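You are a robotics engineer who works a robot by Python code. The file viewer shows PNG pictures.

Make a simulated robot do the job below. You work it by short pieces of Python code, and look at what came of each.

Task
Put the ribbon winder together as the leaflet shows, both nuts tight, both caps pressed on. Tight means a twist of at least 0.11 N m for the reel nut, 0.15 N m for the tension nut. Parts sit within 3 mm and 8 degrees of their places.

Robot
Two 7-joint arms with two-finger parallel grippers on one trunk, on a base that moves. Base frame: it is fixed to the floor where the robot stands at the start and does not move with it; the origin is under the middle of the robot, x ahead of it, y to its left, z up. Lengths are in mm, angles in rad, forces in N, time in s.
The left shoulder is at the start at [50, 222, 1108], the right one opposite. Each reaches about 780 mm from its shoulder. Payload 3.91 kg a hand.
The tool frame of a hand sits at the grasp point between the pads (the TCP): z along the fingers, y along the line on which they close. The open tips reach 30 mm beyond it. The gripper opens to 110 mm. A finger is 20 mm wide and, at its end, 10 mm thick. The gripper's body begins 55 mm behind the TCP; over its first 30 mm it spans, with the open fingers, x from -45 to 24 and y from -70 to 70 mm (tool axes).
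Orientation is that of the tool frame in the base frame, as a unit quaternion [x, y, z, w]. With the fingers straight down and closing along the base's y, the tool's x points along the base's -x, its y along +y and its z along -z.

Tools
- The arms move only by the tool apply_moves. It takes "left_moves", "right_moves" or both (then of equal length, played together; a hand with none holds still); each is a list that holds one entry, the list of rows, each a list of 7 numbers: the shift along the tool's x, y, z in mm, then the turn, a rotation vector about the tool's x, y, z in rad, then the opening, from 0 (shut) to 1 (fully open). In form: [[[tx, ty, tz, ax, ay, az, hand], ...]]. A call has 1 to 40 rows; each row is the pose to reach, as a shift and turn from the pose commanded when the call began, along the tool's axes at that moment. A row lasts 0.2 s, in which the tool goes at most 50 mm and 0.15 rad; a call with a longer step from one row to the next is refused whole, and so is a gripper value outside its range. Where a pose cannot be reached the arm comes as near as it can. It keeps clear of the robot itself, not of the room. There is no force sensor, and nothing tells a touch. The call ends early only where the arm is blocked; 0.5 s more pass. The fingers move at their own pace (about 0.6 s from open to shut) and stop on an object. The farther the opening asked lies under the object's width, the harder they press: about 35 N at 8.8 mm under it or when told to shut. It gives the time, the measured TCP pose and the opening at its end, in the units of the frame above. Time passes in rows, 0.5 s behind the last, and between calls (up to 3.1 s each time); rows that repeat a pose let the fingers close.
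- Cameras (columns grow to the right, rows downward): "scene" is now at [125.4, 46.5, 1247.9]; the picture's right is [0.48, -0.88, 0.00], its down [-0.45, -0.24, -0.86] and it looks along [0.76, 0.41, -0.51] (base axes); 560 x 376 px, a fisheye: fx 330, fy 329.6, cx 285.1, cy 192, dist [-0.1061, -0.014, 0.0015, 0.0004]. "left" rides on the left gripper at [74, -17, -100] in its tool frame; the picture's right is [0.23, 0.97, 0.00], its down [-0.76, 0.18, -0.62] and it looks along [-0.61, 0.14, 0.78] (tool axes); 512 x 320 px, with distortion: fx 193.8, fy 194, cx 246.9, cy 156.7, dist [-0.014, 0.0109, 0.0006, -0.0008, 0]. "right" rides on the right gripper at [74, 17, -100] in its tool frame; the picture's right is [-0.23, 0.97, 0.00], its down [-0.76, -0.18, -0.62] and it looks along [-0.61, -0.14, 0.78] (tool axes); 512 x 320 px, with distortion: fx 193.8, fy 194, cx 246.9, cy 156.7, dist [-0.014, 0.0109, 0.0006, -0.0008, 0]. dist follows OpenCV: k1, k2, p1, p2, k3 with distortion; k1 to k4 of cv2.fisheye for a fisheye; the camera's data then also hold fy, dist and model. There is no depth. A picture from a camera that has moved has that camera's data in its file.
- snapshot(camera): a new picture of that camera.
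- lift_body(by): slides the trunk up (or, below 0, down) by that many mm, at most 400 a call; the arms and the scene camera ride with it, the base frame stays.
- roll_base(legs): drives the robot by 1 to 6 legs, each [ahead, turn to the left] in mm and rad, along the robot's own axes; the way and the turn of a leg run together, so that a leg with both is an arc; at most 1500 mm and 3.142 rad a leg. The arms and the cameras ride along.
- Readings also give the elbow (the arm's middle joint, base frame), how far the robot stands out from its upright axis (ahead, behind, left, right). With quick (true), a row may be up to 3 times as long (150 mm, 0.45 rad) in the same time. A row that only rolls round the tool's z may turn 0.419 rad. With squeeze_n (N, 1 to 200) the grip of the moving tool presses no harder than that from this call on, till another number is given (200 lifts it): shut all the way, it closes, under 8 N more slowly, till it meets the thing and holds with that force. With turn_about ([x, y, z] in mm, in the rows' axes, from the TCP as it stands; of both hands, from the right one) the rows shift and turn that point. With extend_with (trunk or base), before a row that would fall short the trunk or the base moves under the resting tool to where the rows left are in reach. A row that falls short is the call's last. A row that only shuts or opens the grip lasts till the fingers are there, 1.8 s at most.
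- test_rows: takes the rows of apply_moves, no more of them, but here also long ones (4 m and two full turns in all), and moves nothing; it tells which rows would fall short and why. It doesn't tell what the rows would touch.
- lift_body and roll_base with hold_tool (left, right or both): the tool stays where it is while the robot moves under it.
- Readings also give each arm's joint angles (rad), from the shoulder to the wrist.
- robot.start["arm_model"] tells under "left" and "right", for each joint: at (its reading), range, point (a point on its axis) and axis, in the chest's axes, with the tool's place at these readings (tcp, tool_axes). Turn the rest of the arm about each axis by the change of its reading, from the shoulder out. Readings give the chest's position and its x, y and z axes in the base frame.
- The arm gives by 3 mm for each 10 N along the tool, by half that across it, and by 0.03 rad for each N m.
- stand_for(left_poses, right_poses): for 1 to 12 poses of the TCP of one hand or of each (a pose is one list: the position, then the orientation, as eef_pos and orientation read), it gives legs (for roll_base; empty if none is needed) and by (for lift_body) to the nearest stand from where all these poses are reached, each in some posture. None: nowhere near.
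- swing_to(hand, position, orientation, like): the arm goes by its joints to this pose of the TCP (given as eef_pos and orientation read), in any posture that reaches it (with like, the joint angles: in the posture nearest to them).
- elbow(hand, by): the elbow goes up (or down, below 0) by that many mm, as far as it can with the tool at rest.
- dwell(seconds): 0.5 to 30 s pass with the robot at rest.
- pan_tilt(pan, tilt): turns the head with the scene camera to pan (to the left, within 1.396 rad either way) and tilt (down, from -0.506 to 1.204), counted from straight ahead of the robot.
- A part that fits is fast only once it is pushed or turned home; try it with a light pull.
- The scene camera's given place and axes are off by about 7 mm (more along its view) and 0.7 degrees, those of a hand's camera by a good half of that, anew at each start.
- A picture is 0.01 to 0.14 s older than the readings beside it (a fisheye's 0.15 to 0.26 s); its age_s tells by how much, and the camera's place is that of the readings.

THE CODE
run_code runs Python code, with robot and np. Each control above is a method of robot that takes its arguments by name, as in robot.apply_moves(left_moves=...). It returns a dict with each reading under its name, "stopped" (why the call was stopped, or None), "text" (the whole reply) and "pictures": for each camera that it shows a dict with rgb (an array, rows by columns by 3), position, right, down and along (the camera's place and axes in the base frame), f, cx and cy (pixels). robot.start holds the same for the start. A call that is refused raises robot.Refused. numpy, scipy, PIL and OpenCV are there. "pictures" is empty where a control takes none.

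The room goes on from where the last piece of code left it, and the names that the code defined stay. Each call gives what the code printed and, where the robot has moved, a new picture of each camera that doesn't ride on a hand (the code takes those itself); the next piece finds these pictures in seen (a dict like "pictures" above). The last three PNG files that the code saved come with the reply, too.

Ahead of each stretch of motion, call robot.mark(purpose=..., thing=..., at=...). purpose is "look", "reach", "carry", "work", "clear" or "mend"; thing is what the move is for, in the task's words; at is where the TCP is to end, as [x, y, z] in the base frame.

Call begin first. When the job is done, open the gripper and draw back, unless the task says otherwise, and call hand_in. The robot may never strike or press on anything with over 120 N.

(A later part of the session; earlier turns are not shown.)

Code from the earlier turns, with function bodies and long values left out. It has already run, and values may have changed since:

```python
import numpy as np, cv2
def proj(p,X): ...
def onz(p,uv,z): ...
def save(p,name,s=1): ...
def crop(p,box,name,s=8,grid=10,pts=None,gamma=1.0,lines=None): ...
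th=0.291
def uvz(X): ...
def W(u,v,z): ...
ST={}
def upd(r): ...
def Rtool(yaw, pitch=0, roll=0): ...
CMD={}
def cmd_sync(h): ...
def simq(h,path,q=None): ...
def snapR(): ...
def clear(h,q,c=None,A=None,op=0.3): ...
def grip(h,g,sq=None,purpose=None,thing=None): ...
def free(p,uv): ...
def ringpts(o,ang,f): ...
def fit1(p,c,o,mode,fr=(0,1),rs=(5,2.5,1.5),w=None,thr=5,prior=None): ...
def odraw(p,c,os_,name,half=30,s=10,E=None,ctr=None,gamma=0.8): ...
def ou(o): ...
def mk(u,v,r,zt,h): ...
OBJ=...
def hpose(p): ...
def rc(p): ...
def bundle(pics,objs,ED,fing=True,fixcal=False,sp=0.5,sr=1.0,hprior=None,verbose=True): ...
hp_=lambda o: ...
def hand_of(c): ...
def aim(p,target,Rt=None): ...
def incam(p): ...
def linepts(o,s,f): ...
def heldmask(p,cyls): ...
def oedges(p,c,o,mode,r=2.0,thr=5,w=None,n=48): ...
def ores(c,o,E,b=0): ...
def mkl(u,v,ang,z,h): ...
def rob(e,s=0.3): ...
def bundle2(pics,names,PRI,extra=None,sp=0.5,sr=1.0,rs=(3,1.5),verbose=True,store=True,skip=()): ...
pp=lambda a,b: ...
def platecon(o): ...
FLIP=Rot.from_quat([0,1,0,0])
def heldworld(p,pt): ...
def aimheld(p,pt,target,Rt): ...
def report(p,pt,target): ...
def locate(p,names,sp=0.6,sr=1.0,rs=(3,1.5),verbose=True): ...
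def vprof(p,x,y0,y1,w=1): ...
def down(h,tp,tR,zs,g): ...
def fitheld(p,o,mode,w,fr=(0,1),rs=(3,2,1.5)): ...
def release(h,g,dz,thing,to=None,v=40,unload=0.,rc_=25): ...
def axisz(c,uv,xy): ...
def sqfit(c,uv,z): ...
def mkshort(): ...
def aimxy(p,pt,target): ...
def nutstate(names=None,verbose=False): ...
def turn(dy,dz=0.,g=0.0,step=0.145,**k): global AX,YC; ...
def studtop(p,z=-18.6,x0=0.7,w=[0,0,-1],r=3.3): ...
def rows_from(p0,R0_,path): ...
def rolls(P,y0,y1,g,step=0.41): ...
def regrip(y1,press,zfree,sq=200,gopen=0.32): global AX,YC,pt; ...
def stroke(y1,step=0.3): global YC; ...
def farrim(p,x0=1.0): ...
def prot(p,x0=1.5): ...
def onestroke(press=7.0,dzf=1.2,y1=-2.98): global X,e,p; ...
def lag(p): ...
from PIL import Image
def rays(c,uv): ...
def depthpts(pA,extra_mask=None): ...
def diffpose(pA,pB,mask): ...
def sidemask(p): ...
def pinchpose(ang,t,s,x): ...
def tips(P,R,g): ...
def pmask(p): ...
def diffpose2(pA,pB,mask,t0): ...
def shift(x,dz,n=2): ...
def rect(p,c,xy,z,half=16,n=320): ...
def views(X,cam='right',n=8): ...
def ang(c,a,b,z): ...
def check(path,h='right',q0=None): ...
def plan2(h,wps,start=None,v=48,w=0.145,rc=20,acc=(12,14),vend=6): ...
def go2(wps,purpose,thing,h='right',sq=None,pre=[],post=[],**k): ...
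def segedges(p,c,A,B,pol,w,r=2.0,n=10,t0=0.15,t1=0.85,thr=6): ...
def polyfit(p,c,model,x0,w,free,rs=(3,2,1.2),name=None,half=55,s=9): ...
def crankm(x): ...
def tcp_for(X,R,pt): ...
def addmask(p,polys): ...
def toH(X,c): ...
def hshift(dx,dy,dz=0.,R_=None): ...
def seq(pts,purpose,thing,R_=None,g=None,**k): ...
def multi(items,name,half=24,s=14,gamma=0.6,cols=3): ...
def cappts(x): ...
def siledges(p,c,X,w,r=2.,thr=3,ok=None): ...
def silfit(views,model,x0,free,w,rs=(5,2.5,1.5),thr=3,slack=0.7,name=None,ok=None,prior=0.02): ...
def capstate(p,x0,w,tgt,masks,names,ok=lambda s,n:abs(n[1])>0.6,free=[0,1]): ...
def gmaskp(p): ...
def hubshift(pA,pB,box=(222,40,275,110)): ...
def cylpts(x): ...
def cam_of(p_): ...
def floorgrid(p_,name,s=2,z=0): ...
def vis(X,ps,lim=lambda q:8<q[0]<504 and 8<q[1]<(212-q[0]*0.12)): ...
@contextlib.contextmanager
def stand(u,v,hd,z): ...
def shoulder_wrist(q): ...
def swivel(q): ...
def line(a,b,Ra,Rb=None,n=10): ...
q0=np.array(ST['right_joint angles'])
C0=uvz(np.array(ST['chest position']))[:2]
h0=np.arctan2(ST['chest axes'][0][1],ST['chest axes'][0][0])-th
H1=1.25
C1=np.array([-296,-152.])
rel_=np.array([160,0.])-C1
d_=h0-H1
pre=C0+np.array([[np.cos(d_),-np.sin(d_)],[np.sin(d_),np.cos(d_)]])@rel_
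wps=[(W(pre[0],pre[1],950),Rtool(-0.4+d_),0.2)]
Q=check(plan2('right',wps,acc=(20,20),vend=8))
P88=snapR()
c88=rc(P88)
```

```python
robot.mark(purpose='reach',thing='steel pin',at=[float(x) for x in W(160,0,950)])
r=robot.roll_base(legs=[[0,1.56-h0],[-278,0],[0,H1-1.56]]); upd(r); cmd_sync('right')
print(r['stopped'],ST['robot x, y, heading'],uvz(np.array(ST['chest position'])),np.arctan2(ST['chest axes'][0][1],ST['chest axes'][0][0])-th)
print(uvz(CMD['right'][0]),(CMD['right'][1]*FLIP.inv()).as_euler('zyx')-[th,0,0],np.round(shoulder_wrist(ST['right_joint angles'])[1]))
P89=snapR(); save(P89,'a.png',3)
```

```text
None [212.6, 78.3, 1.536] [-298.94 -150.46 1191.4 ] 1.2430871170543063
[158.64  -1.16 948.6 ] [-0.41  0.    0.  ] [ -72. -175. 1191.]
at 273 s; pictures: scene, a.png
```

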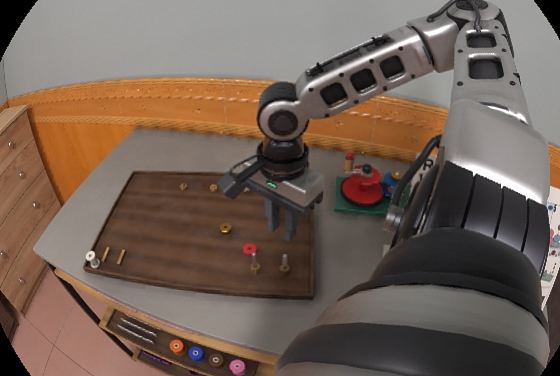

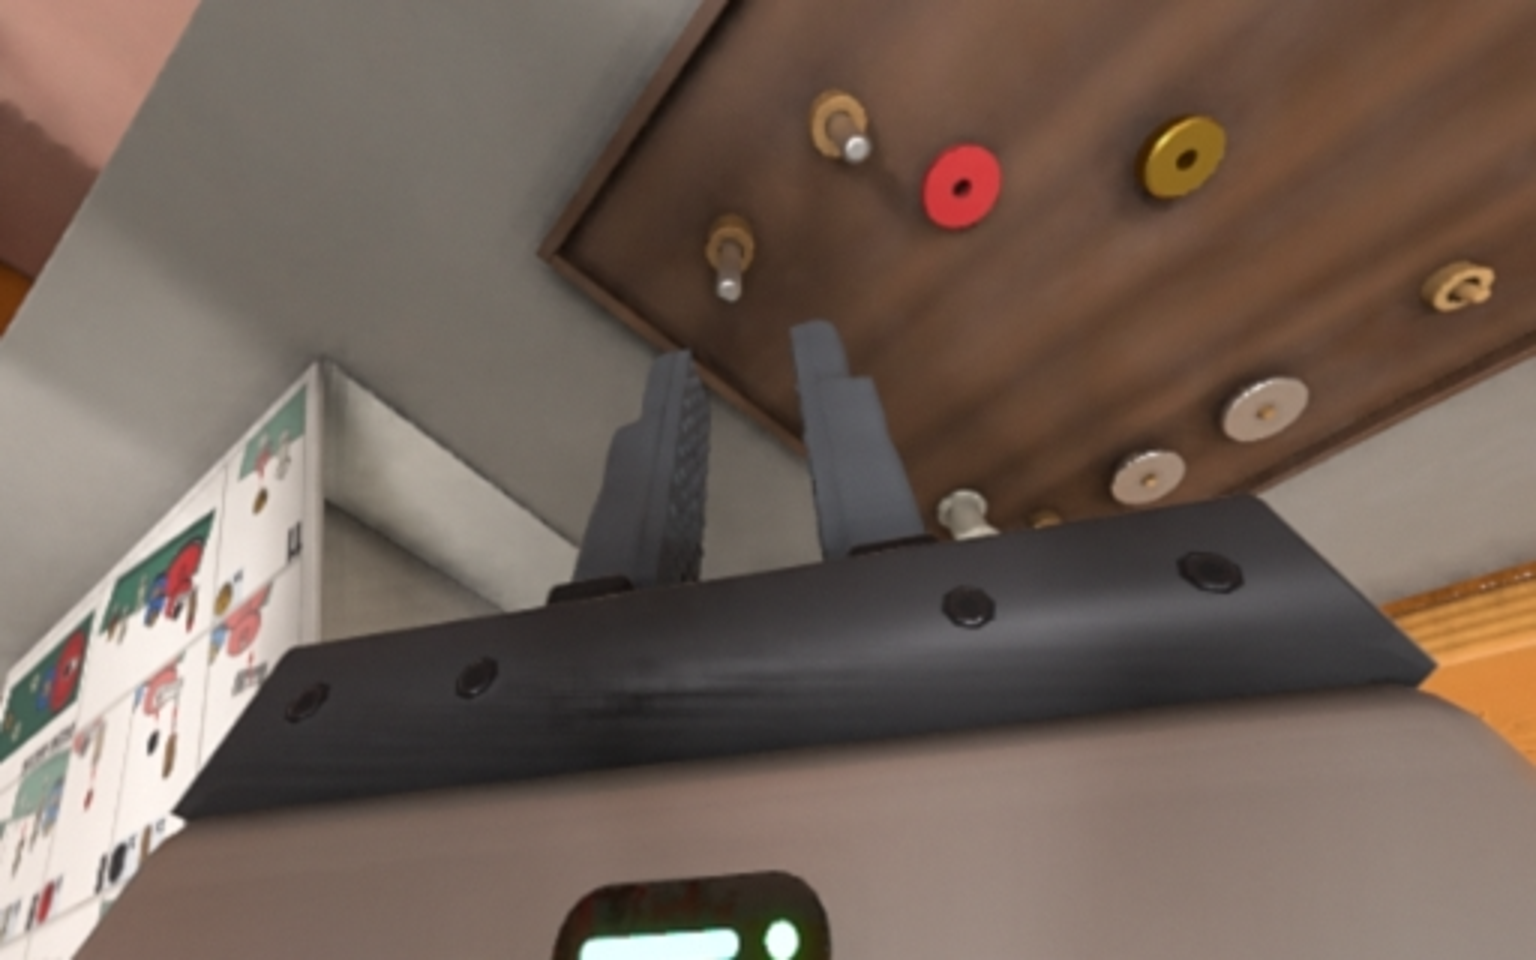

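```python
TL=['td1','td2','pad','nutTh']
c=locate(P89,TL,sp=2.0,sr=2.0); hp,hR=hand_of(c); print(uvz(hp),'cmd-act',CMD['right'][0]-hp,(hR*CMD['right'][1].inv()).as_rotvec()*1000)
PN1=W(155.1,-7.1,0); PN2=W(144.7,47.0,0)
outs=[]
for X in (PN1,PN2):
    odraw(P89,c,[np.r_[X[:2],2.3,862.4,0],np.r_[X[:2],3.8,860,37],np.r_[X[:2],8.9,823,15.6]],'/tmp/t.png',half=22,s=16); outs.append(np.array(Image.open('/tmp/t.png').convert('RGB')))
Image.fromarray(np.hstack(outs)).save('a.png')
```

```text
located [-0.44 -0.   -0.12 -0.49 -0.39 -1.95] [('td1', 34, -0.02), ('td2', 52, -0.07), ('pad', 52, -0.34), ('nutTh', 52, 0.01)]
[158.51  -1.64 948.01] cmd-act [-0.01  0.49  0.59] [-0.45  0.57 -0.89]
at 273 s; pictures: t.png, a.png
```

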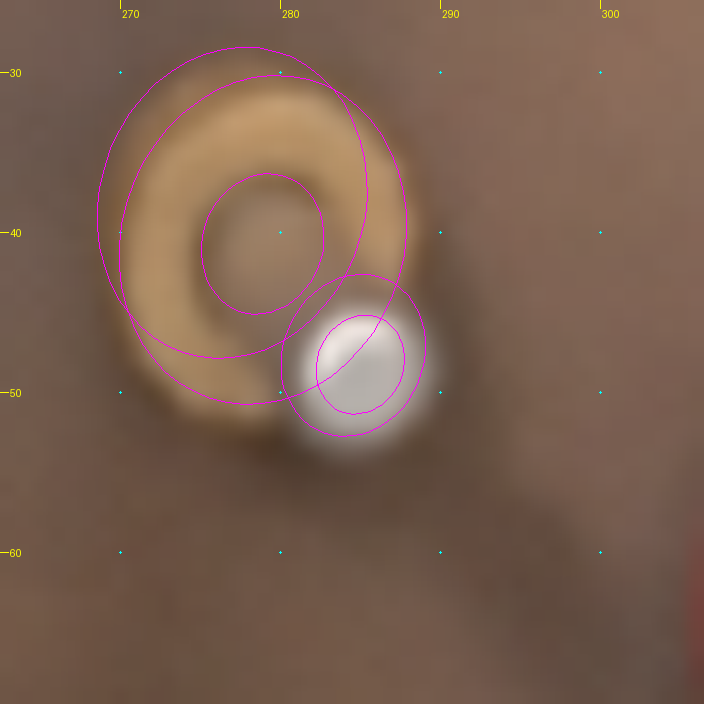

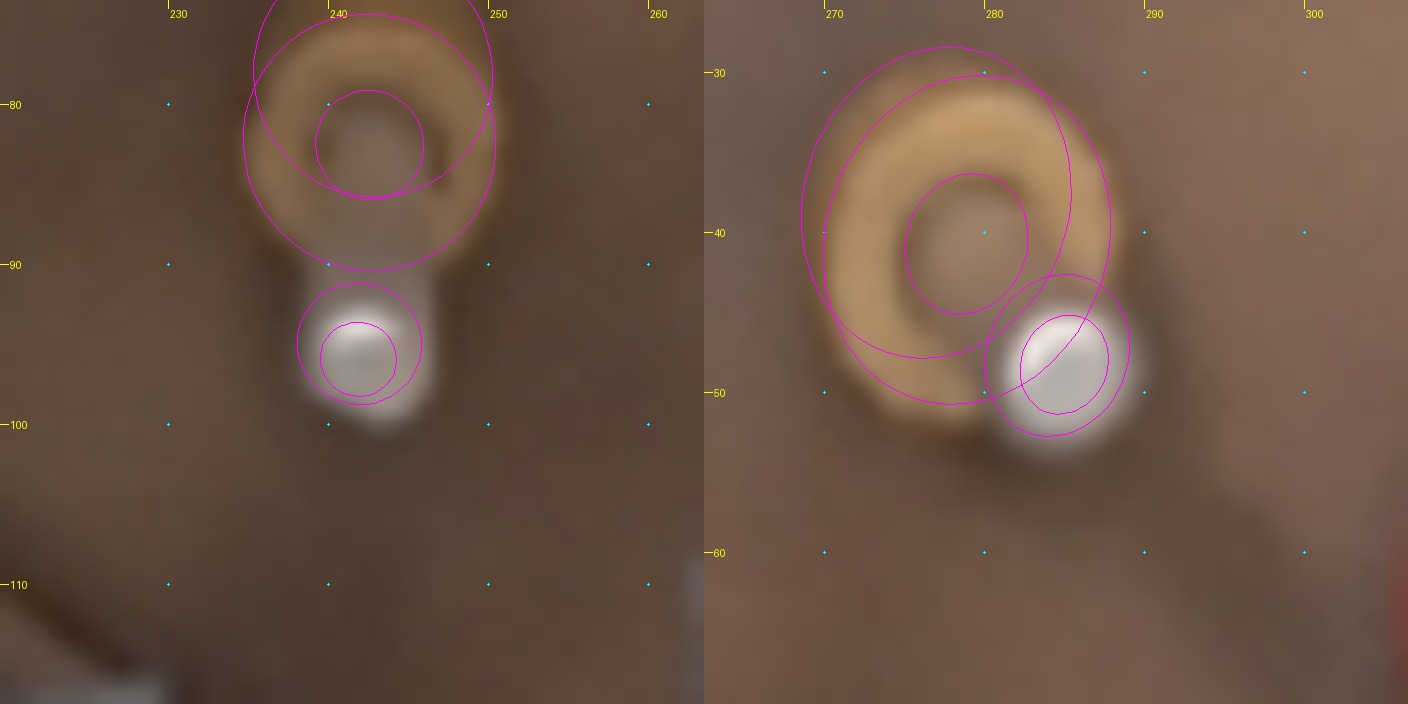

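```python
OFF=np.array([0,0.5,0.6]); RPN=Rtool(-0.4); G1=W(155.9,-6.8,869)
go2([(G1+OFF+[0,0,45],RPN,0.2),(G1+OFF,RPN,0.2)],'reach','steel pin',acc=(20,10),vend=5)
P90=snapR(); save(P90,'b.png',3)
c=locate(P90,TL,sp=1.0,sr=2.0); hp,hR=hand_of(c); print(uvz(hp),'cmd-act',CMD['right'][0]-hp)
odraw(P90,incam(P90),[np.r_[0,0,2.6,862.4-hp[2],0],np.r_[0,0,4,860-hp[2],37],np.r_[0,0,8.9,823-hp[2],0]],'a.png',half=26,s=16)
```

```text
right 5 rows t 274.4 uvz [156.41  -7.91 869.  ] err [ 0.8  -1.42 -0.6 ] rot [ 2.11  1.89 -1.11] w 23.3 j [-0.2   1.66 -0.36  2.15  1.31 -1.05  2.29]
located [-0.64  0.4   0.29 -0.32  0.49  0.04] [('td2', 36, 0.06), ('pad', 50, -0.34), ('nutTh', 52, 0.03)]
[155.8   -7.13 869.38] cmd-act [0.01 0.85 0.22]
at 274 s; pictures: scene, b.png, a.png
```

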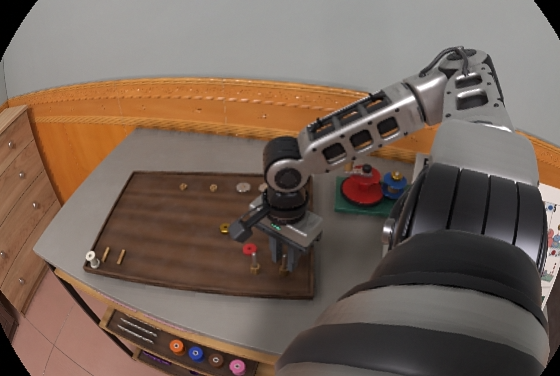

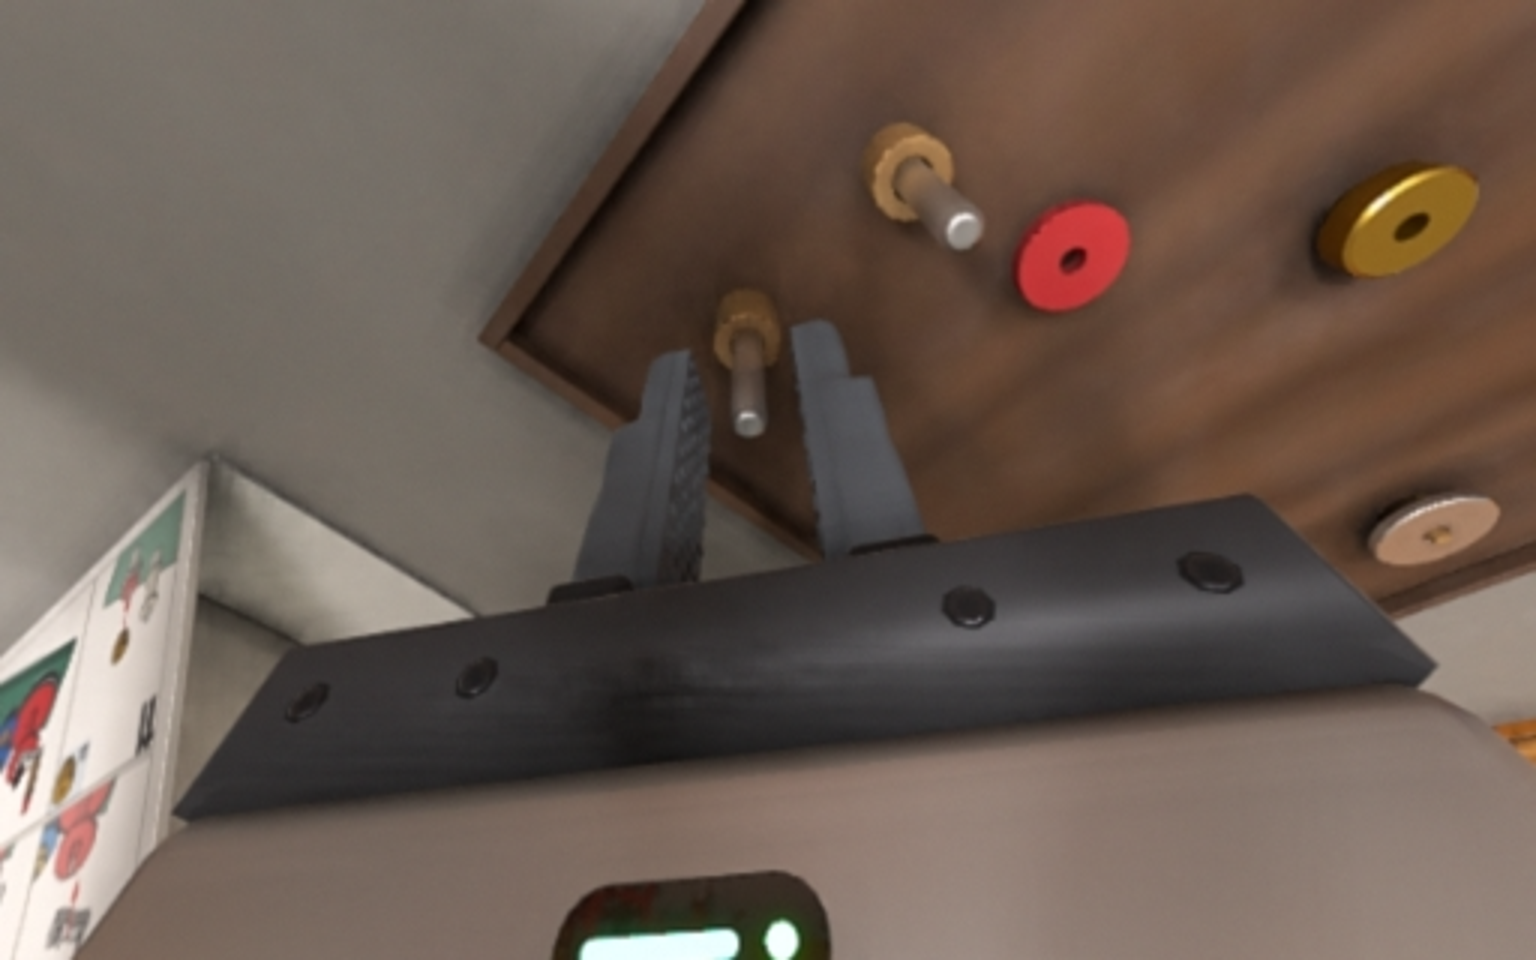

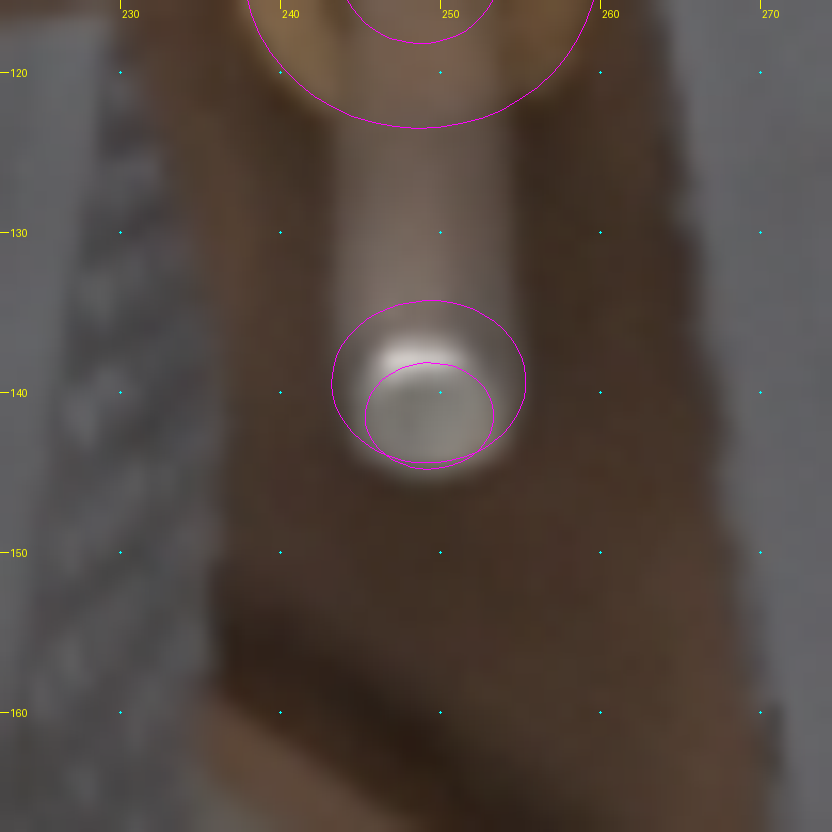

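```python
grip('right',0.0,200,'reach','steel pin')
P91=snapR()
cp=CMD['right'][0]; ptp=np.array([0.1,0,-61.8]); S2=np.r_[OBJ['s2'][0][:2],0]; S1=np.r_[OBJ['s1'][0][:2],0]
wA=[(cp+[0,0,45],RPN,0),(W(325,-85,962),RPN,0),(W(375,-205,968),RPN,0)]
Pp=tcp_for(S2+[0,0,837],RPN,ptp)+OFF
wB=[(Pp+[0,0,40],RPN,0),(Pp,RPN,0)]
pA=plan2('right',wA,acc=(10,25),vend=6,rc=25); Q=check(pA+plan2('right',wB,start=pA[-1])); print(swivel(Q[len(pA)-1]),swivel(Q[-1]))
go2(wA,'carry','steel pin',acc=(10,25),vend=6,rc=25)
P92=snapR(); save(P92,'b.png',3); q=ST['right_joint angles']; print(swivel(q),clear('right',q),uvz(np.array(ST['right_elbow'])))
Q=check(plan2('right',wB)); print(swivel(Q[-1]))
```

```text
right 1 rows t 274.9 uvz [156.38  -8.   869.  ] err [ 0.8  -1.52 -0.6 ] rot [ 2.   -0.11 -1.11] w 6.6 j [-0.2   1.66 -0.36  2.15  1.31 -1.05  2.29]
18 rows; every row is in reach | clear [88. 57. 78. 49.] | j7 0.42 2.29 | end [ 0.65  1.76 -1.67  0.81  2.49 -1.05  0.42] | ik err 0.0
(0.72, 189, 450) (0.56, 96, 554)
right 11 rows t 277.5 uvz [ 373.35 -206.5   967.1 ] err [-1.15 -1.91 -0.9 ] rot [ 2.1   1.89 -1.  ] w 6.6 j [ 0.47  2.12 -1.29  1.53  2.21 -0.95  0.93]
(0.71, 188, 450) [192. 105.  92.  48.] [ 158.79 -312.6  1315.6 ]
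7 rows; every row is in reach | clear [94. 69. 99. 53.] | j7 0.41 0.9 | end [ 0.64  1.76 -1.66  0.81  2.49 -1.05  0.41] | ik err 0.0
(0.56, 97, 554)
at 278 s; pictures: scene, b.png
```

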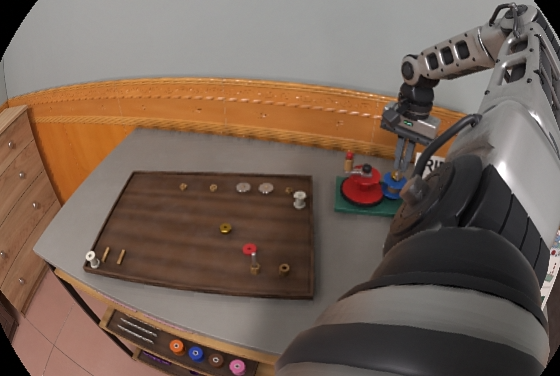

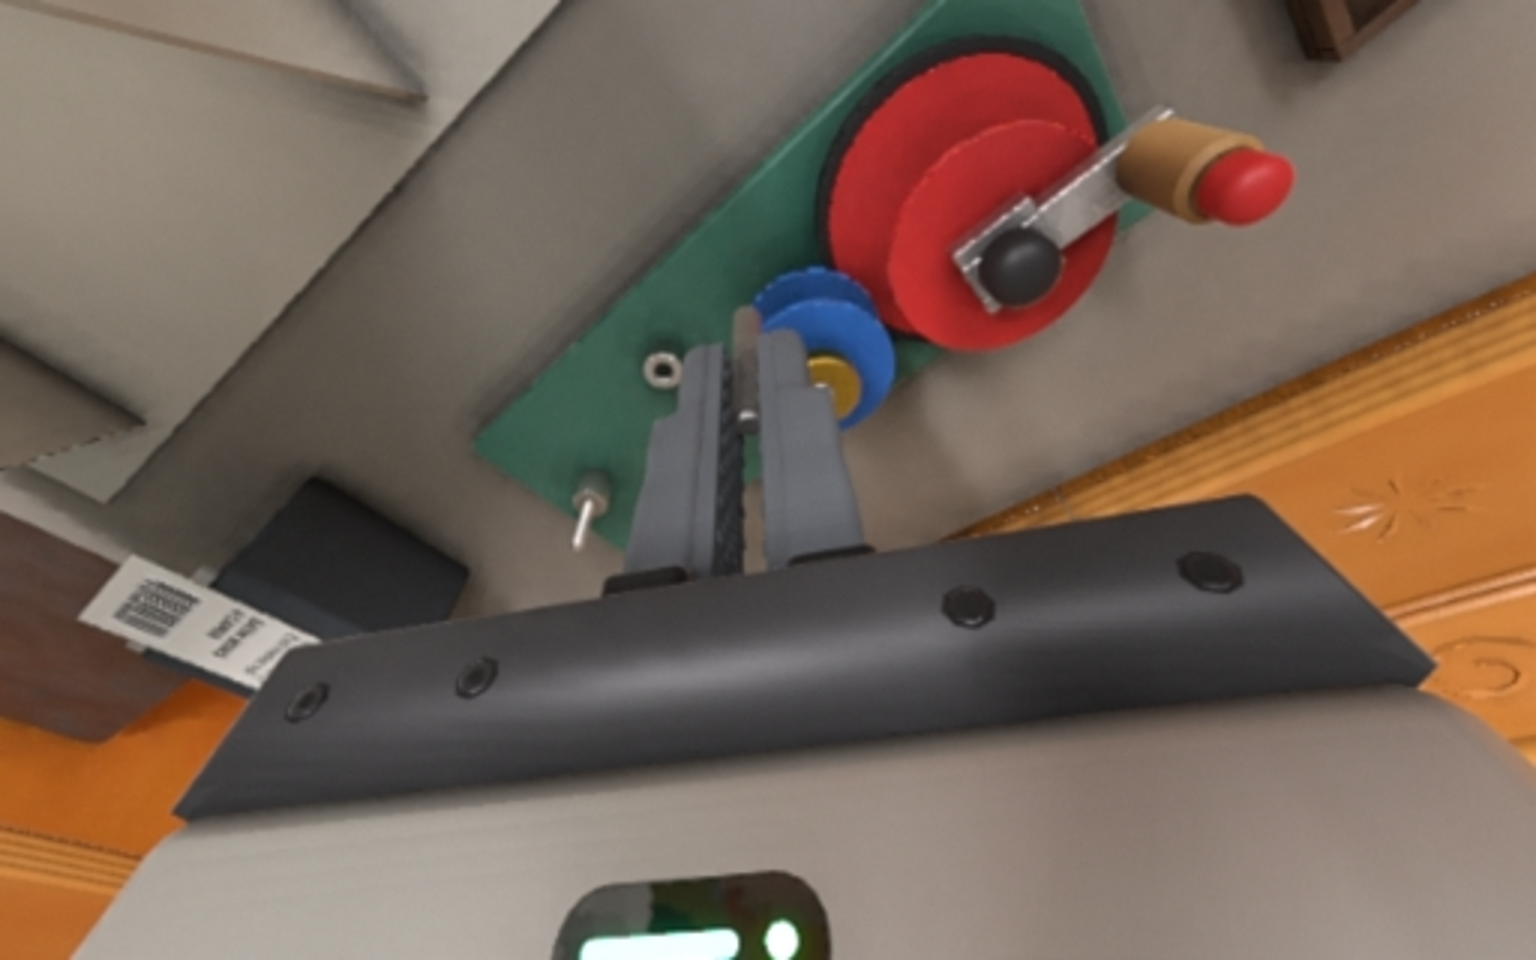

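```python
c92=locate(P92,['wdiscM','eF1','eF2','s1','flangeM']); hp,hR=hand_of(c92); OFF=P92['cmd'][0]-hp; print(OFF,(hR*RPN.inv()).as_rotvec()*1000)
Pp=tcp_for(S2+[0,0,837],RPN,ptp)+OFF
go2([(Pp+[0,0,48],RPN,0),(Pp,RPN,0)],'carry','steel pin',acc=(20,8),vend=5,rc=20)
P93=snapR(); save(P93,'b.png',3); crop(P93,(222,85,278,150),'a.png',s=15,gamma=0.8); q=ST['right_joint angles']; print(swivel(q),clear('right',q))
```

```text
located [-0.65  0.25  0.42  0.44  0.67 -0.79] [('wdiscM', 36, -0.47), ('eF1', 36, 0.29), ('eF2', 60, 0.44), ('s1', 15, -0.11), ('flangeM', 22, 0.24)]
[0.94 1.44 0.05] [ 2.66  2.94 -1.72]
right 7 rows t 279.3 uvz [ 459.34 -302.09  897.4 ] err [ 1.08 -1.65 -1.45] rot [ 0.  0. -1.] w 6.6 j [ 0.67  1.75 -1.68  0.78  2.49 -1.06  0.41]
(0.57, 93, 557) [ 91.  68. 177. 132.]
at 279 s; pictures: scene, b.png, a.png
```

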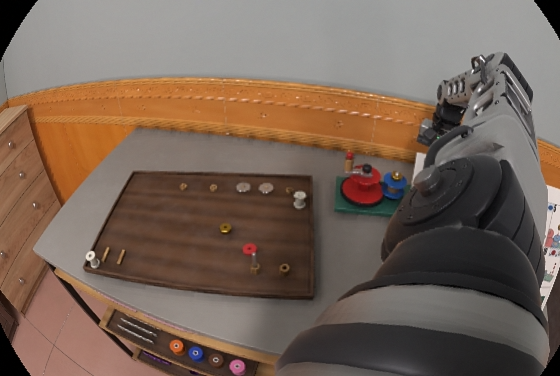

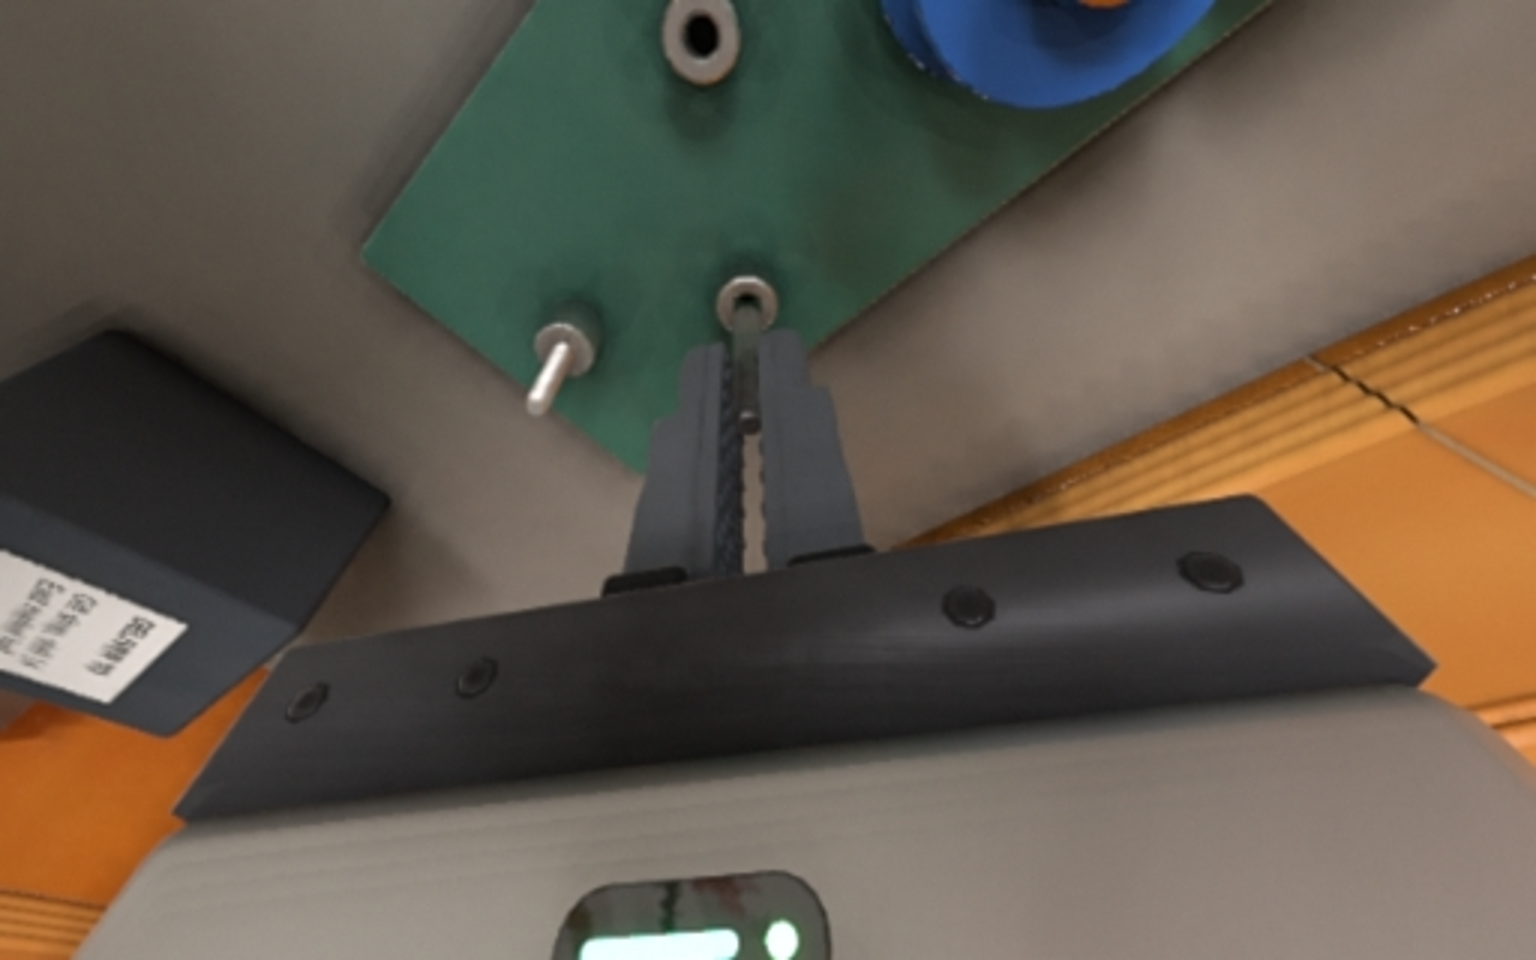

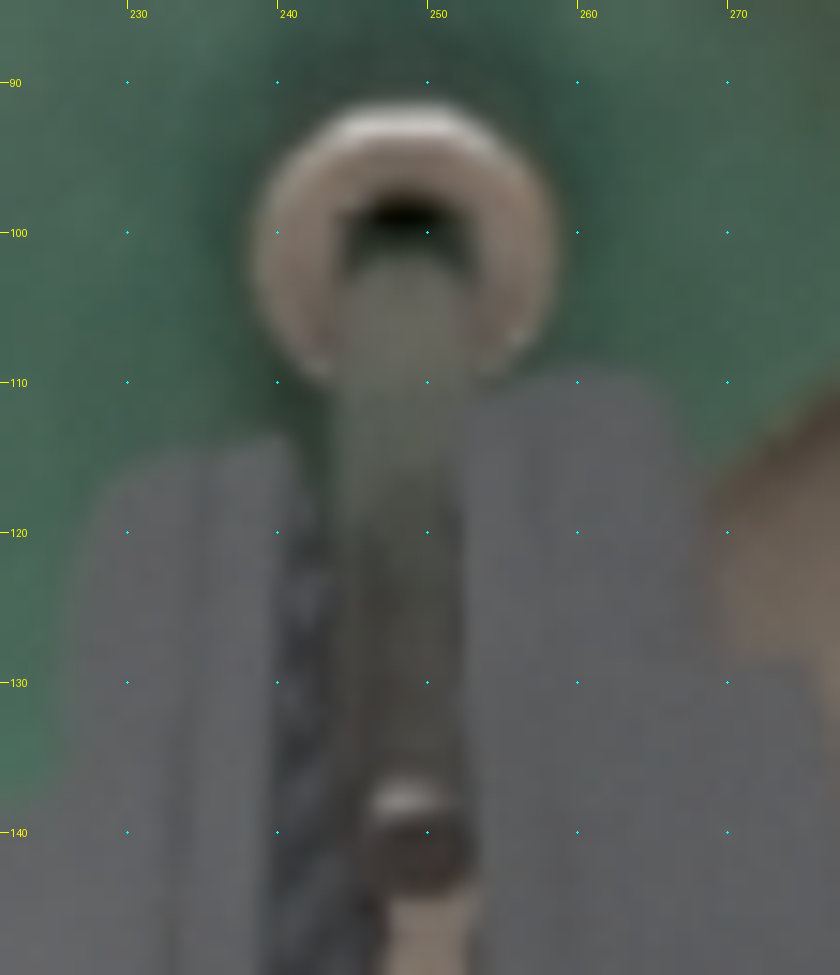

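```python
OBJ['tboss']=(mk(434.0,-354.1,9.5,833.2,17),'far',[-0.8,0,-0.2])
OBJ['s1t']=(mk(398.9,-271.0,8.97,829.6,0),'top',[-0.8,0,-0.2]); OBJ['s2t']=(mk(457.6,-301.4,8.97,829.6,0),'top',[-0.8,0,-0.2])
PM=[np.array([0,0,4.6,-7,55.])]; heldmask(P93,PM)
LS=['s1t','s2t','eF2','eB2']
c93=locate(P93,LS,sp=0.8); hp,hR=hand_of(c93); print(uvz(hp),'cmd-act',P93['cmd'][0]-hp,'socket in hand',toH(S2+[0,0,829.6],c93))
ci=incam(P93); sh=toH(S2+[0,0,829.6],c93)
o,E,m=fit1(P93,ci,np.r_[sh[:2],8.97,sh[2],0],'top',fr=(0,1,2),w=[-0.8,0,-0.2],rs=(2,1.5)); print('ring',o,len(E[0]),m)
print('pin near edge rows',proj(ci,np.array([[0.1-4,0,-59.4],[0.1-2.6,0,-61.8],[0.1-4,0,-61.8]])))
odraw(P93,ci,[o,np.array([0.1,0,4,-59.4,0]),np.array([0.1,0,2.6,-61.8,0]),np.array([0.1,0,2.6,-6.9,0])],'a.png',half=32,s=14,E=E,ctr=None)
o,E,m=fit1(P93,c93,OBJ['tboss'][0],'far',fr=(0,1,2),w=[-0.8,0,-0.2],rs=(3,1.5)); print('boss',ou(o),len(E[0]),m)
for nm,q_,z in [('box front',(38,110),804),('box back',(130,166),804)]: print(nm,uvz(onz(c93,q_,z)))
b1=onz(c93,(130,166),804); print('box top',axisz(c93,(98,211),b1[:2]))
```

```text
located [-2.01 -0.06  0.84  0.23  0.13 -0.67] [('s1t', 31, 0.26), ('s2t', 36, -0.18), ('eF2', 24, -0.08), ('eB2', 36, 0.09)]
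[ 458.15 -301.51  898.64] cmd-act [0.23 1.43 0.2 ] socket in hand [ -0.51  -0.06 -69.05]
ring [ -0.42   0.04   9.13 -69.05   0.  ] 36 0.06341670157833966
pin near edge rows [[247.59 102.64]
 [247.96 102.99]
 [247.58 101.49]]
boss [ 434.17 -353.83    9.    833.2    17.  ] 23 0.08954828712980767
box front [ 340.45 -492.19  804.  ]
box back [ 444.31 -486.12  804.  ]
box top [1020.9   -30.31  874.42]
at 279 s; pictures: a.png
```

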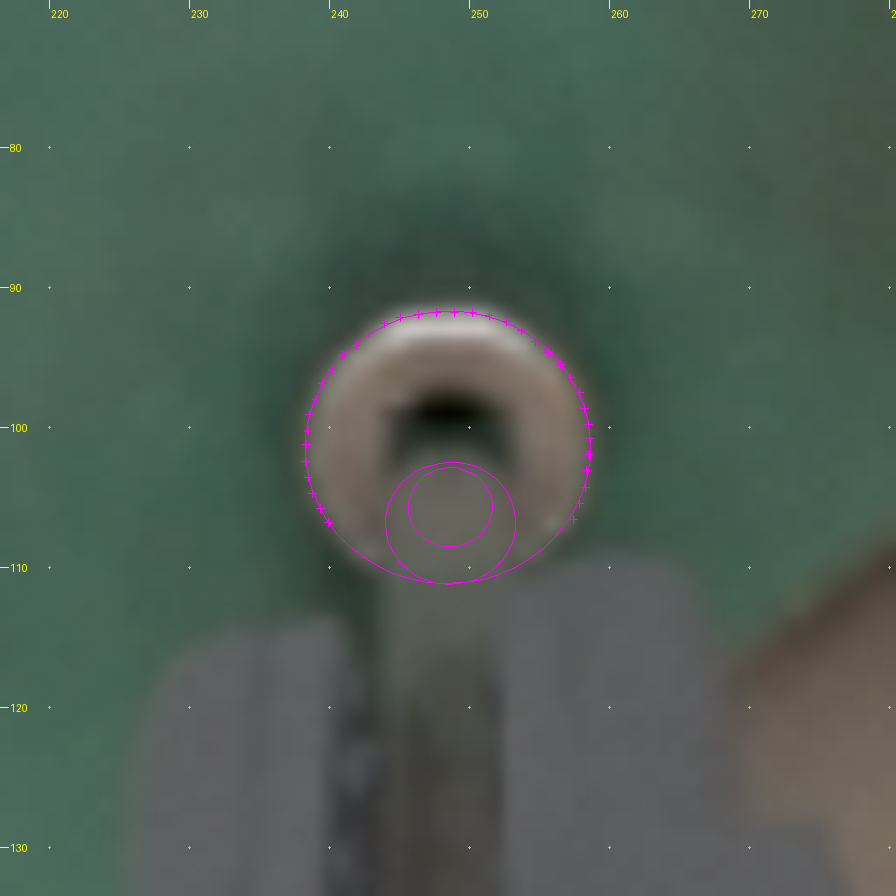

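```python
b=CMD['right'][0]+hshift(-0.4,0)
seq([b-[0,0,3],b-[0,0,7.5],b-[0,0,11]],'carry','steel pin')
def pinstate(p,S,names):
    heldmask(p,PM); c=locate(p,names,sp=0.8); hp,hR=hand_of(c); print(uvz(hp),'cmd-act',p['cmd'][0]-hp,'socket in hand',toH(S+[0,0,829.6],c),'pin bottom %.1f'%(hp[2]-61.8)); crop(p,(222,85,278,150),'a.png',s=15,gamma=0.8); return hp
P94=snapR(); hp=pinstate(P94,S2,LS)
```

```text
right 3 rows t 280.1 uvz [ 458.27 -301.14  888.7 ] err [ 0.17 -1.09  0.85] rot [ 0.11  2.   -3.11] w 6.6 j [ 0.68  1.73 -1.72  0.77  2.52 -1.04  0.39]
located [-1.38 -0.3   0.03  0.2  -0.05 -0.07] [('s1t', 33, 0.24), ('s2t', 24, -0.06), ('eF2', 24, -0.22), ('eB2', 37, 0.06)]
[ 457.35 -301.26  888.36] cmd-act [ 0.67  1.46 -0.52] socket in hand [  0.28   0.02 -58.76] pin bottom 826.6
at 280 s; pictures: scene, a.png
```

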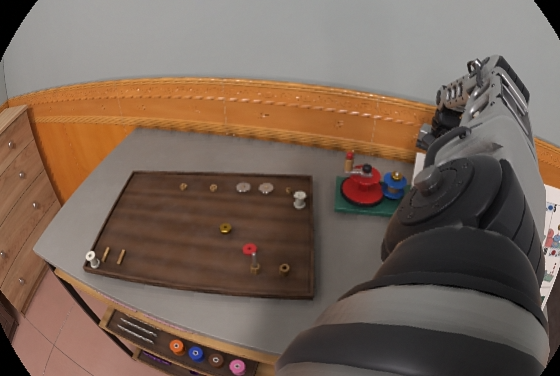

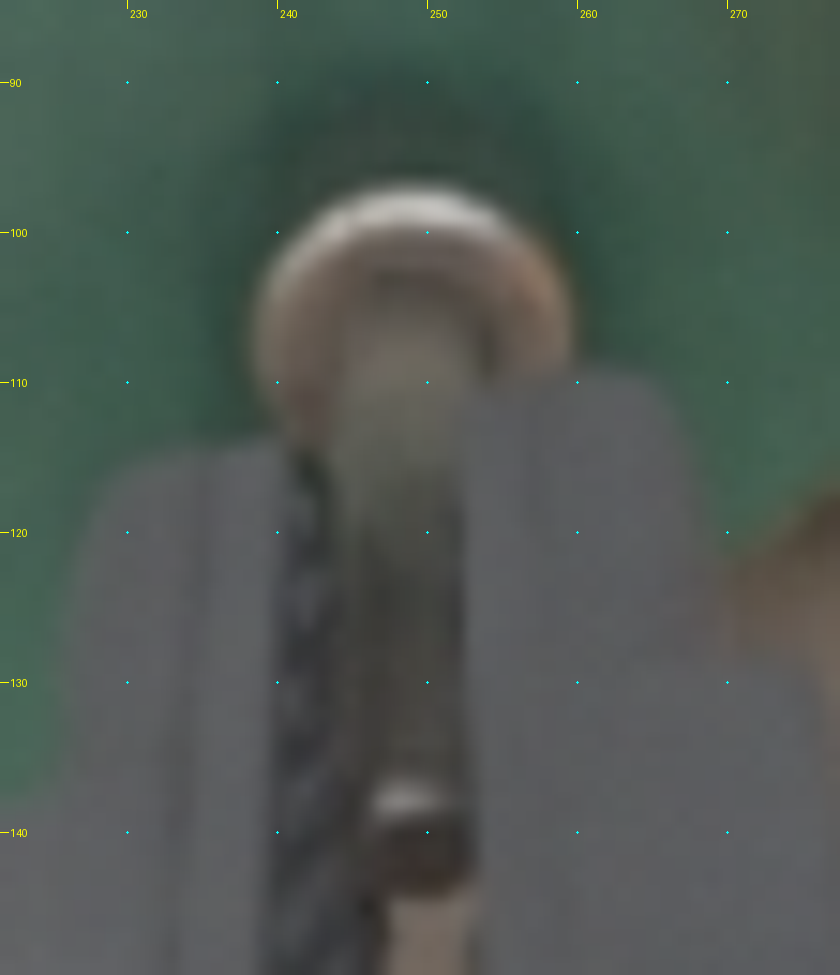

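```python
b=CMD['right'][0].copy()
seq([b-[0,0,4],b-[0,0,9],b-[0,0,14]],'work','steel pin')
P95=snapR(); hp=pinstate(P95,S2,LS)
```

```text
right 3 rows t 281.0 uvz [ 459.44 -301.39  877.5 ] err [ 1.37 -0.99  3.65] rot [ 3.89 -2.22 -5.1 ] w 6.6 j [ 0.68  1.69 -1.77  0.73  2.57 -1.03  0.37]
located [-2.05 -0.33  0.18  0.2   0.11 -0.11] [('s1t', 31, 0.08), ('eF2', 24, -0.05), ('eB2', 34, 0.05)]
[ 457.43 -300.93  878.  ] cmd-act [ 0.69  1.13 -4.15] socket in hand [  0.27  -0.52 -48.4 ] pin bottom 816.2
at 281 s; pictures: scene, a.png
```

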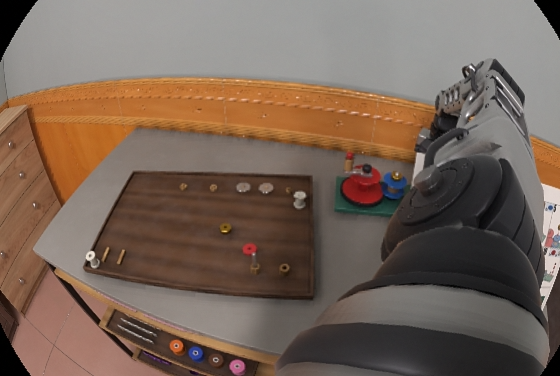

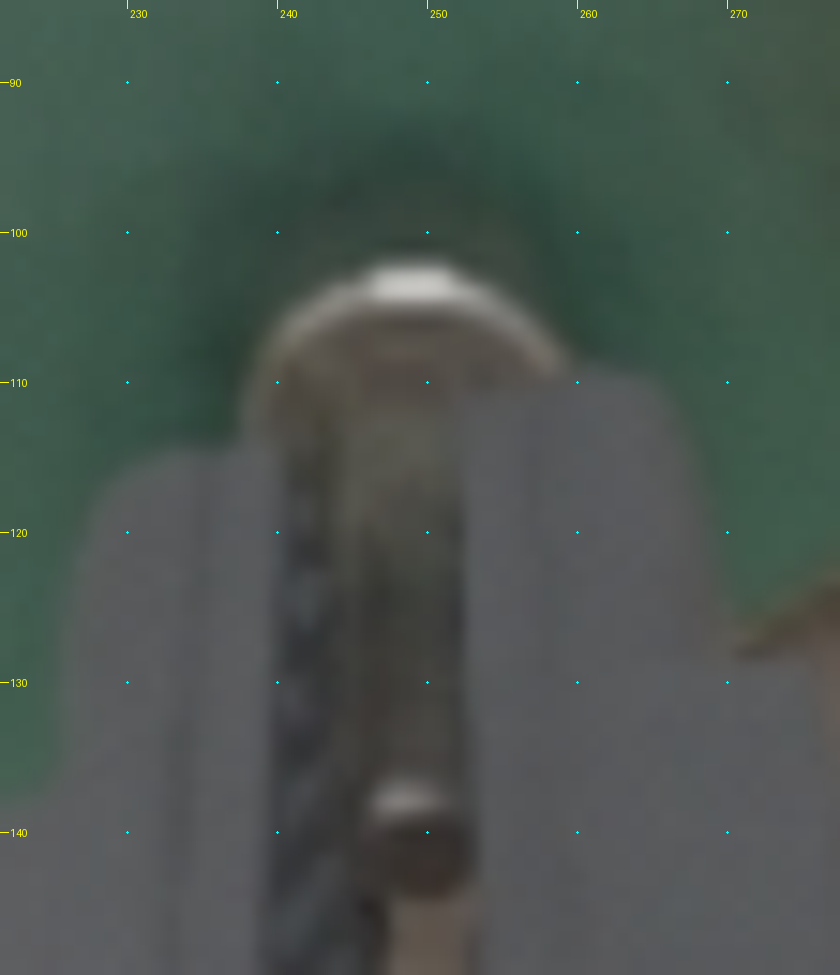

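```python
b=CMD['right'][0].copy()
seq([b-[0,0,4]],'work','steel pin')
P96=snapR(); hp=pinstate(P96,S2,LS)
seq([np.r_[b[:2],877],np.r_[b[:2],880.7]],'work','steel pin')
P97=snapR(); hp=pinstate(P97,S2,LS); print(hubshift(P96,P97,(236,96,260,108)),hubshift(P95,P96,(236,96,260,108)))
```

```text
right 1 rows t 281.5 uvz [ 459.2  -301.84  877.5 ] err [ 1.27 -1.49  7.65] rot [ 9.77 -4.54 -7.1 ] w 6.6 j [ 0.68  1.69 -1.78  0.73  2.59 -1.02  0.36]
located [-2.2   0.12  0.08  0.1   0.22 -0.16] [('s1t', 25, 0.18), ('eF2', 16, 0.02), ('eB2', 35, -0.04)]
[ 457.17 -301.49  877.64] cmd-act [ 0.78  1.73 -7.8 ] socket in hand [  0.09  -0.15 -48.04] pin bottom 815.8
right 2 rows t 282.3 uvz [ 458.49 -302.15  880.2 ] err [ 0.67 -1.99 -0.5 ] rot [-0.11 -2.   -1.11] w 6.6 j [ 0.67  1.71 -1.75  0.76  2.55 -1.02  0.38]
located [-1.92  0.39  0.41  0.17  0.11 -0.16] [('s1t', 33, 0.19), ('eF2', 24, -0.07), ('eB2', 37, 0.07)]
[ 457.14 -301.13  880.66] cmd-act [0.91 1.4  0.04] socket in hand [  0.38  -0.12 -51.06] pin bottom 818.9
(array([ 0.06, -1.46]), 0.964) (array([ 0.13, -0.06]), 0.993)
at 282 s; pictures: scene, a.png
```

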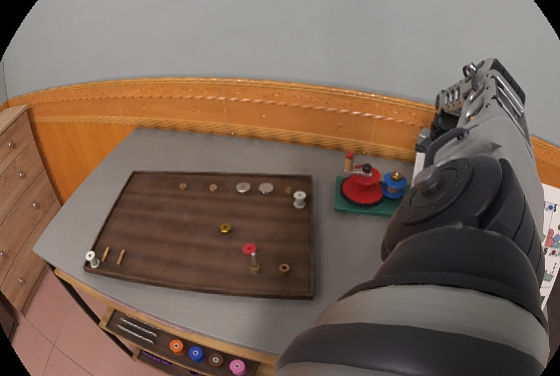

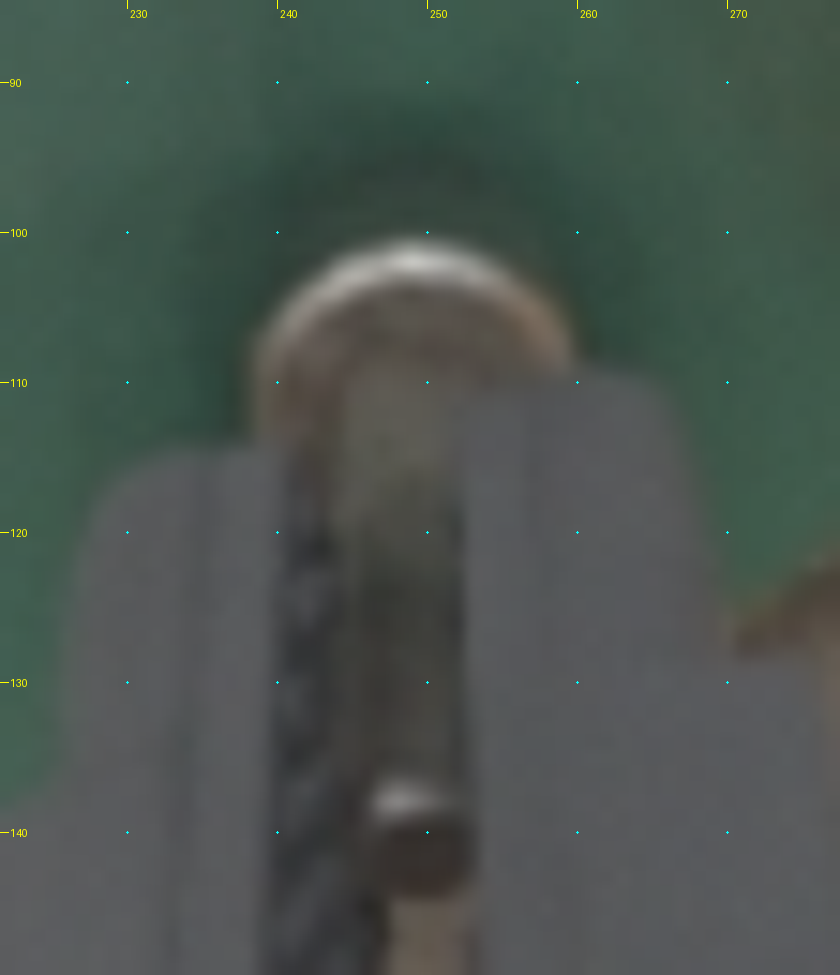

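```python
cp,cR,_=CMD['right']; s0=np.r_[cp[:2],876.3]
rel=[(s0,cR,0.0),(s0+[0,0,1],cR,0.2),(s0+[0,0,1.5],cR,0.2)]
go2([(s0+[0,0,45],cR,0.2)],'clear','steel pin',pre=rel,acc=(25,40),vend=8)
P98=snapR()
OFFT=np.array([0,0.85,0.3]); G2=W(145.2,47.1,869)
wps=[(W(425,-272,945),RPN,0.2),(W(350,-180,955),RPN,0.2),(W(305,-85,950),RPN,0.2),(W(160,38,925),RPN,0.2),(G2+OFFT+[0,0,35],RPN,0.2),(G2+OFFT,RPN,0.2)]
path=plan2('right',wps,acc=(25,10),vend=5,rc=30); Q=check(path); print(swivel(Q[-1]))
go2(wps,'reach','second steel pin',acc=(25,10),vend=5,rc=30)
P99=snapR(); save(P98,'b.png',3)
c=locate(P99,TL,sp=1.0,sr=2.0); hp,hR=hand_of(c); print(uvz(hp),'cmd-act',CMD['right'][0]-hp)
odraw(P99,incam(P99),[np.r_[0,0,4,860-hp[2],37],np.r_[0,0,2.6,862.4-hp[2],0],np.r_[0,0,8.9,823-hp[2],0]],'a.png',half=30,s=14)
```

```text
right 5 rows t 284.0 uvz [ 457.88 -301.03  922.2 ] err [-0.23 -1.09  0.9 ] rot [-0.11 -2.   -1.11] w 22.5 j [ 0.67  1.81 -1.61  0.83  2.42 -1.09  0.45]
14 rows; every row is in reach | clear [-14.  -4.  62.  41.] | j7 0.52 2.27 | end [ 0.25  1.31 -0.57  2.05  1.2  -1.42  2.26] | ik err 0.0
(1.63, 240, 338)
right 14 rows t 287.3 uvz [144.16  46.7  869.  ] err [-0.88 -1.53 -0.3 ] rot [ 0.    0.   -1.11] w 22.5 j [-0.94  1.99  0.28  2.05  1.47 -0.84  2.42]
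located [-0.52  0.05  0.43  0.33  0.11  0.4 ] [('pad', 26, -0.36), ('nutTh', 52, 0.04)]
[144.61  46.95 869.26] cmd-act [0.52 1.16 0.04]
at 287 s; pictures: scene, b.png, a.png
```

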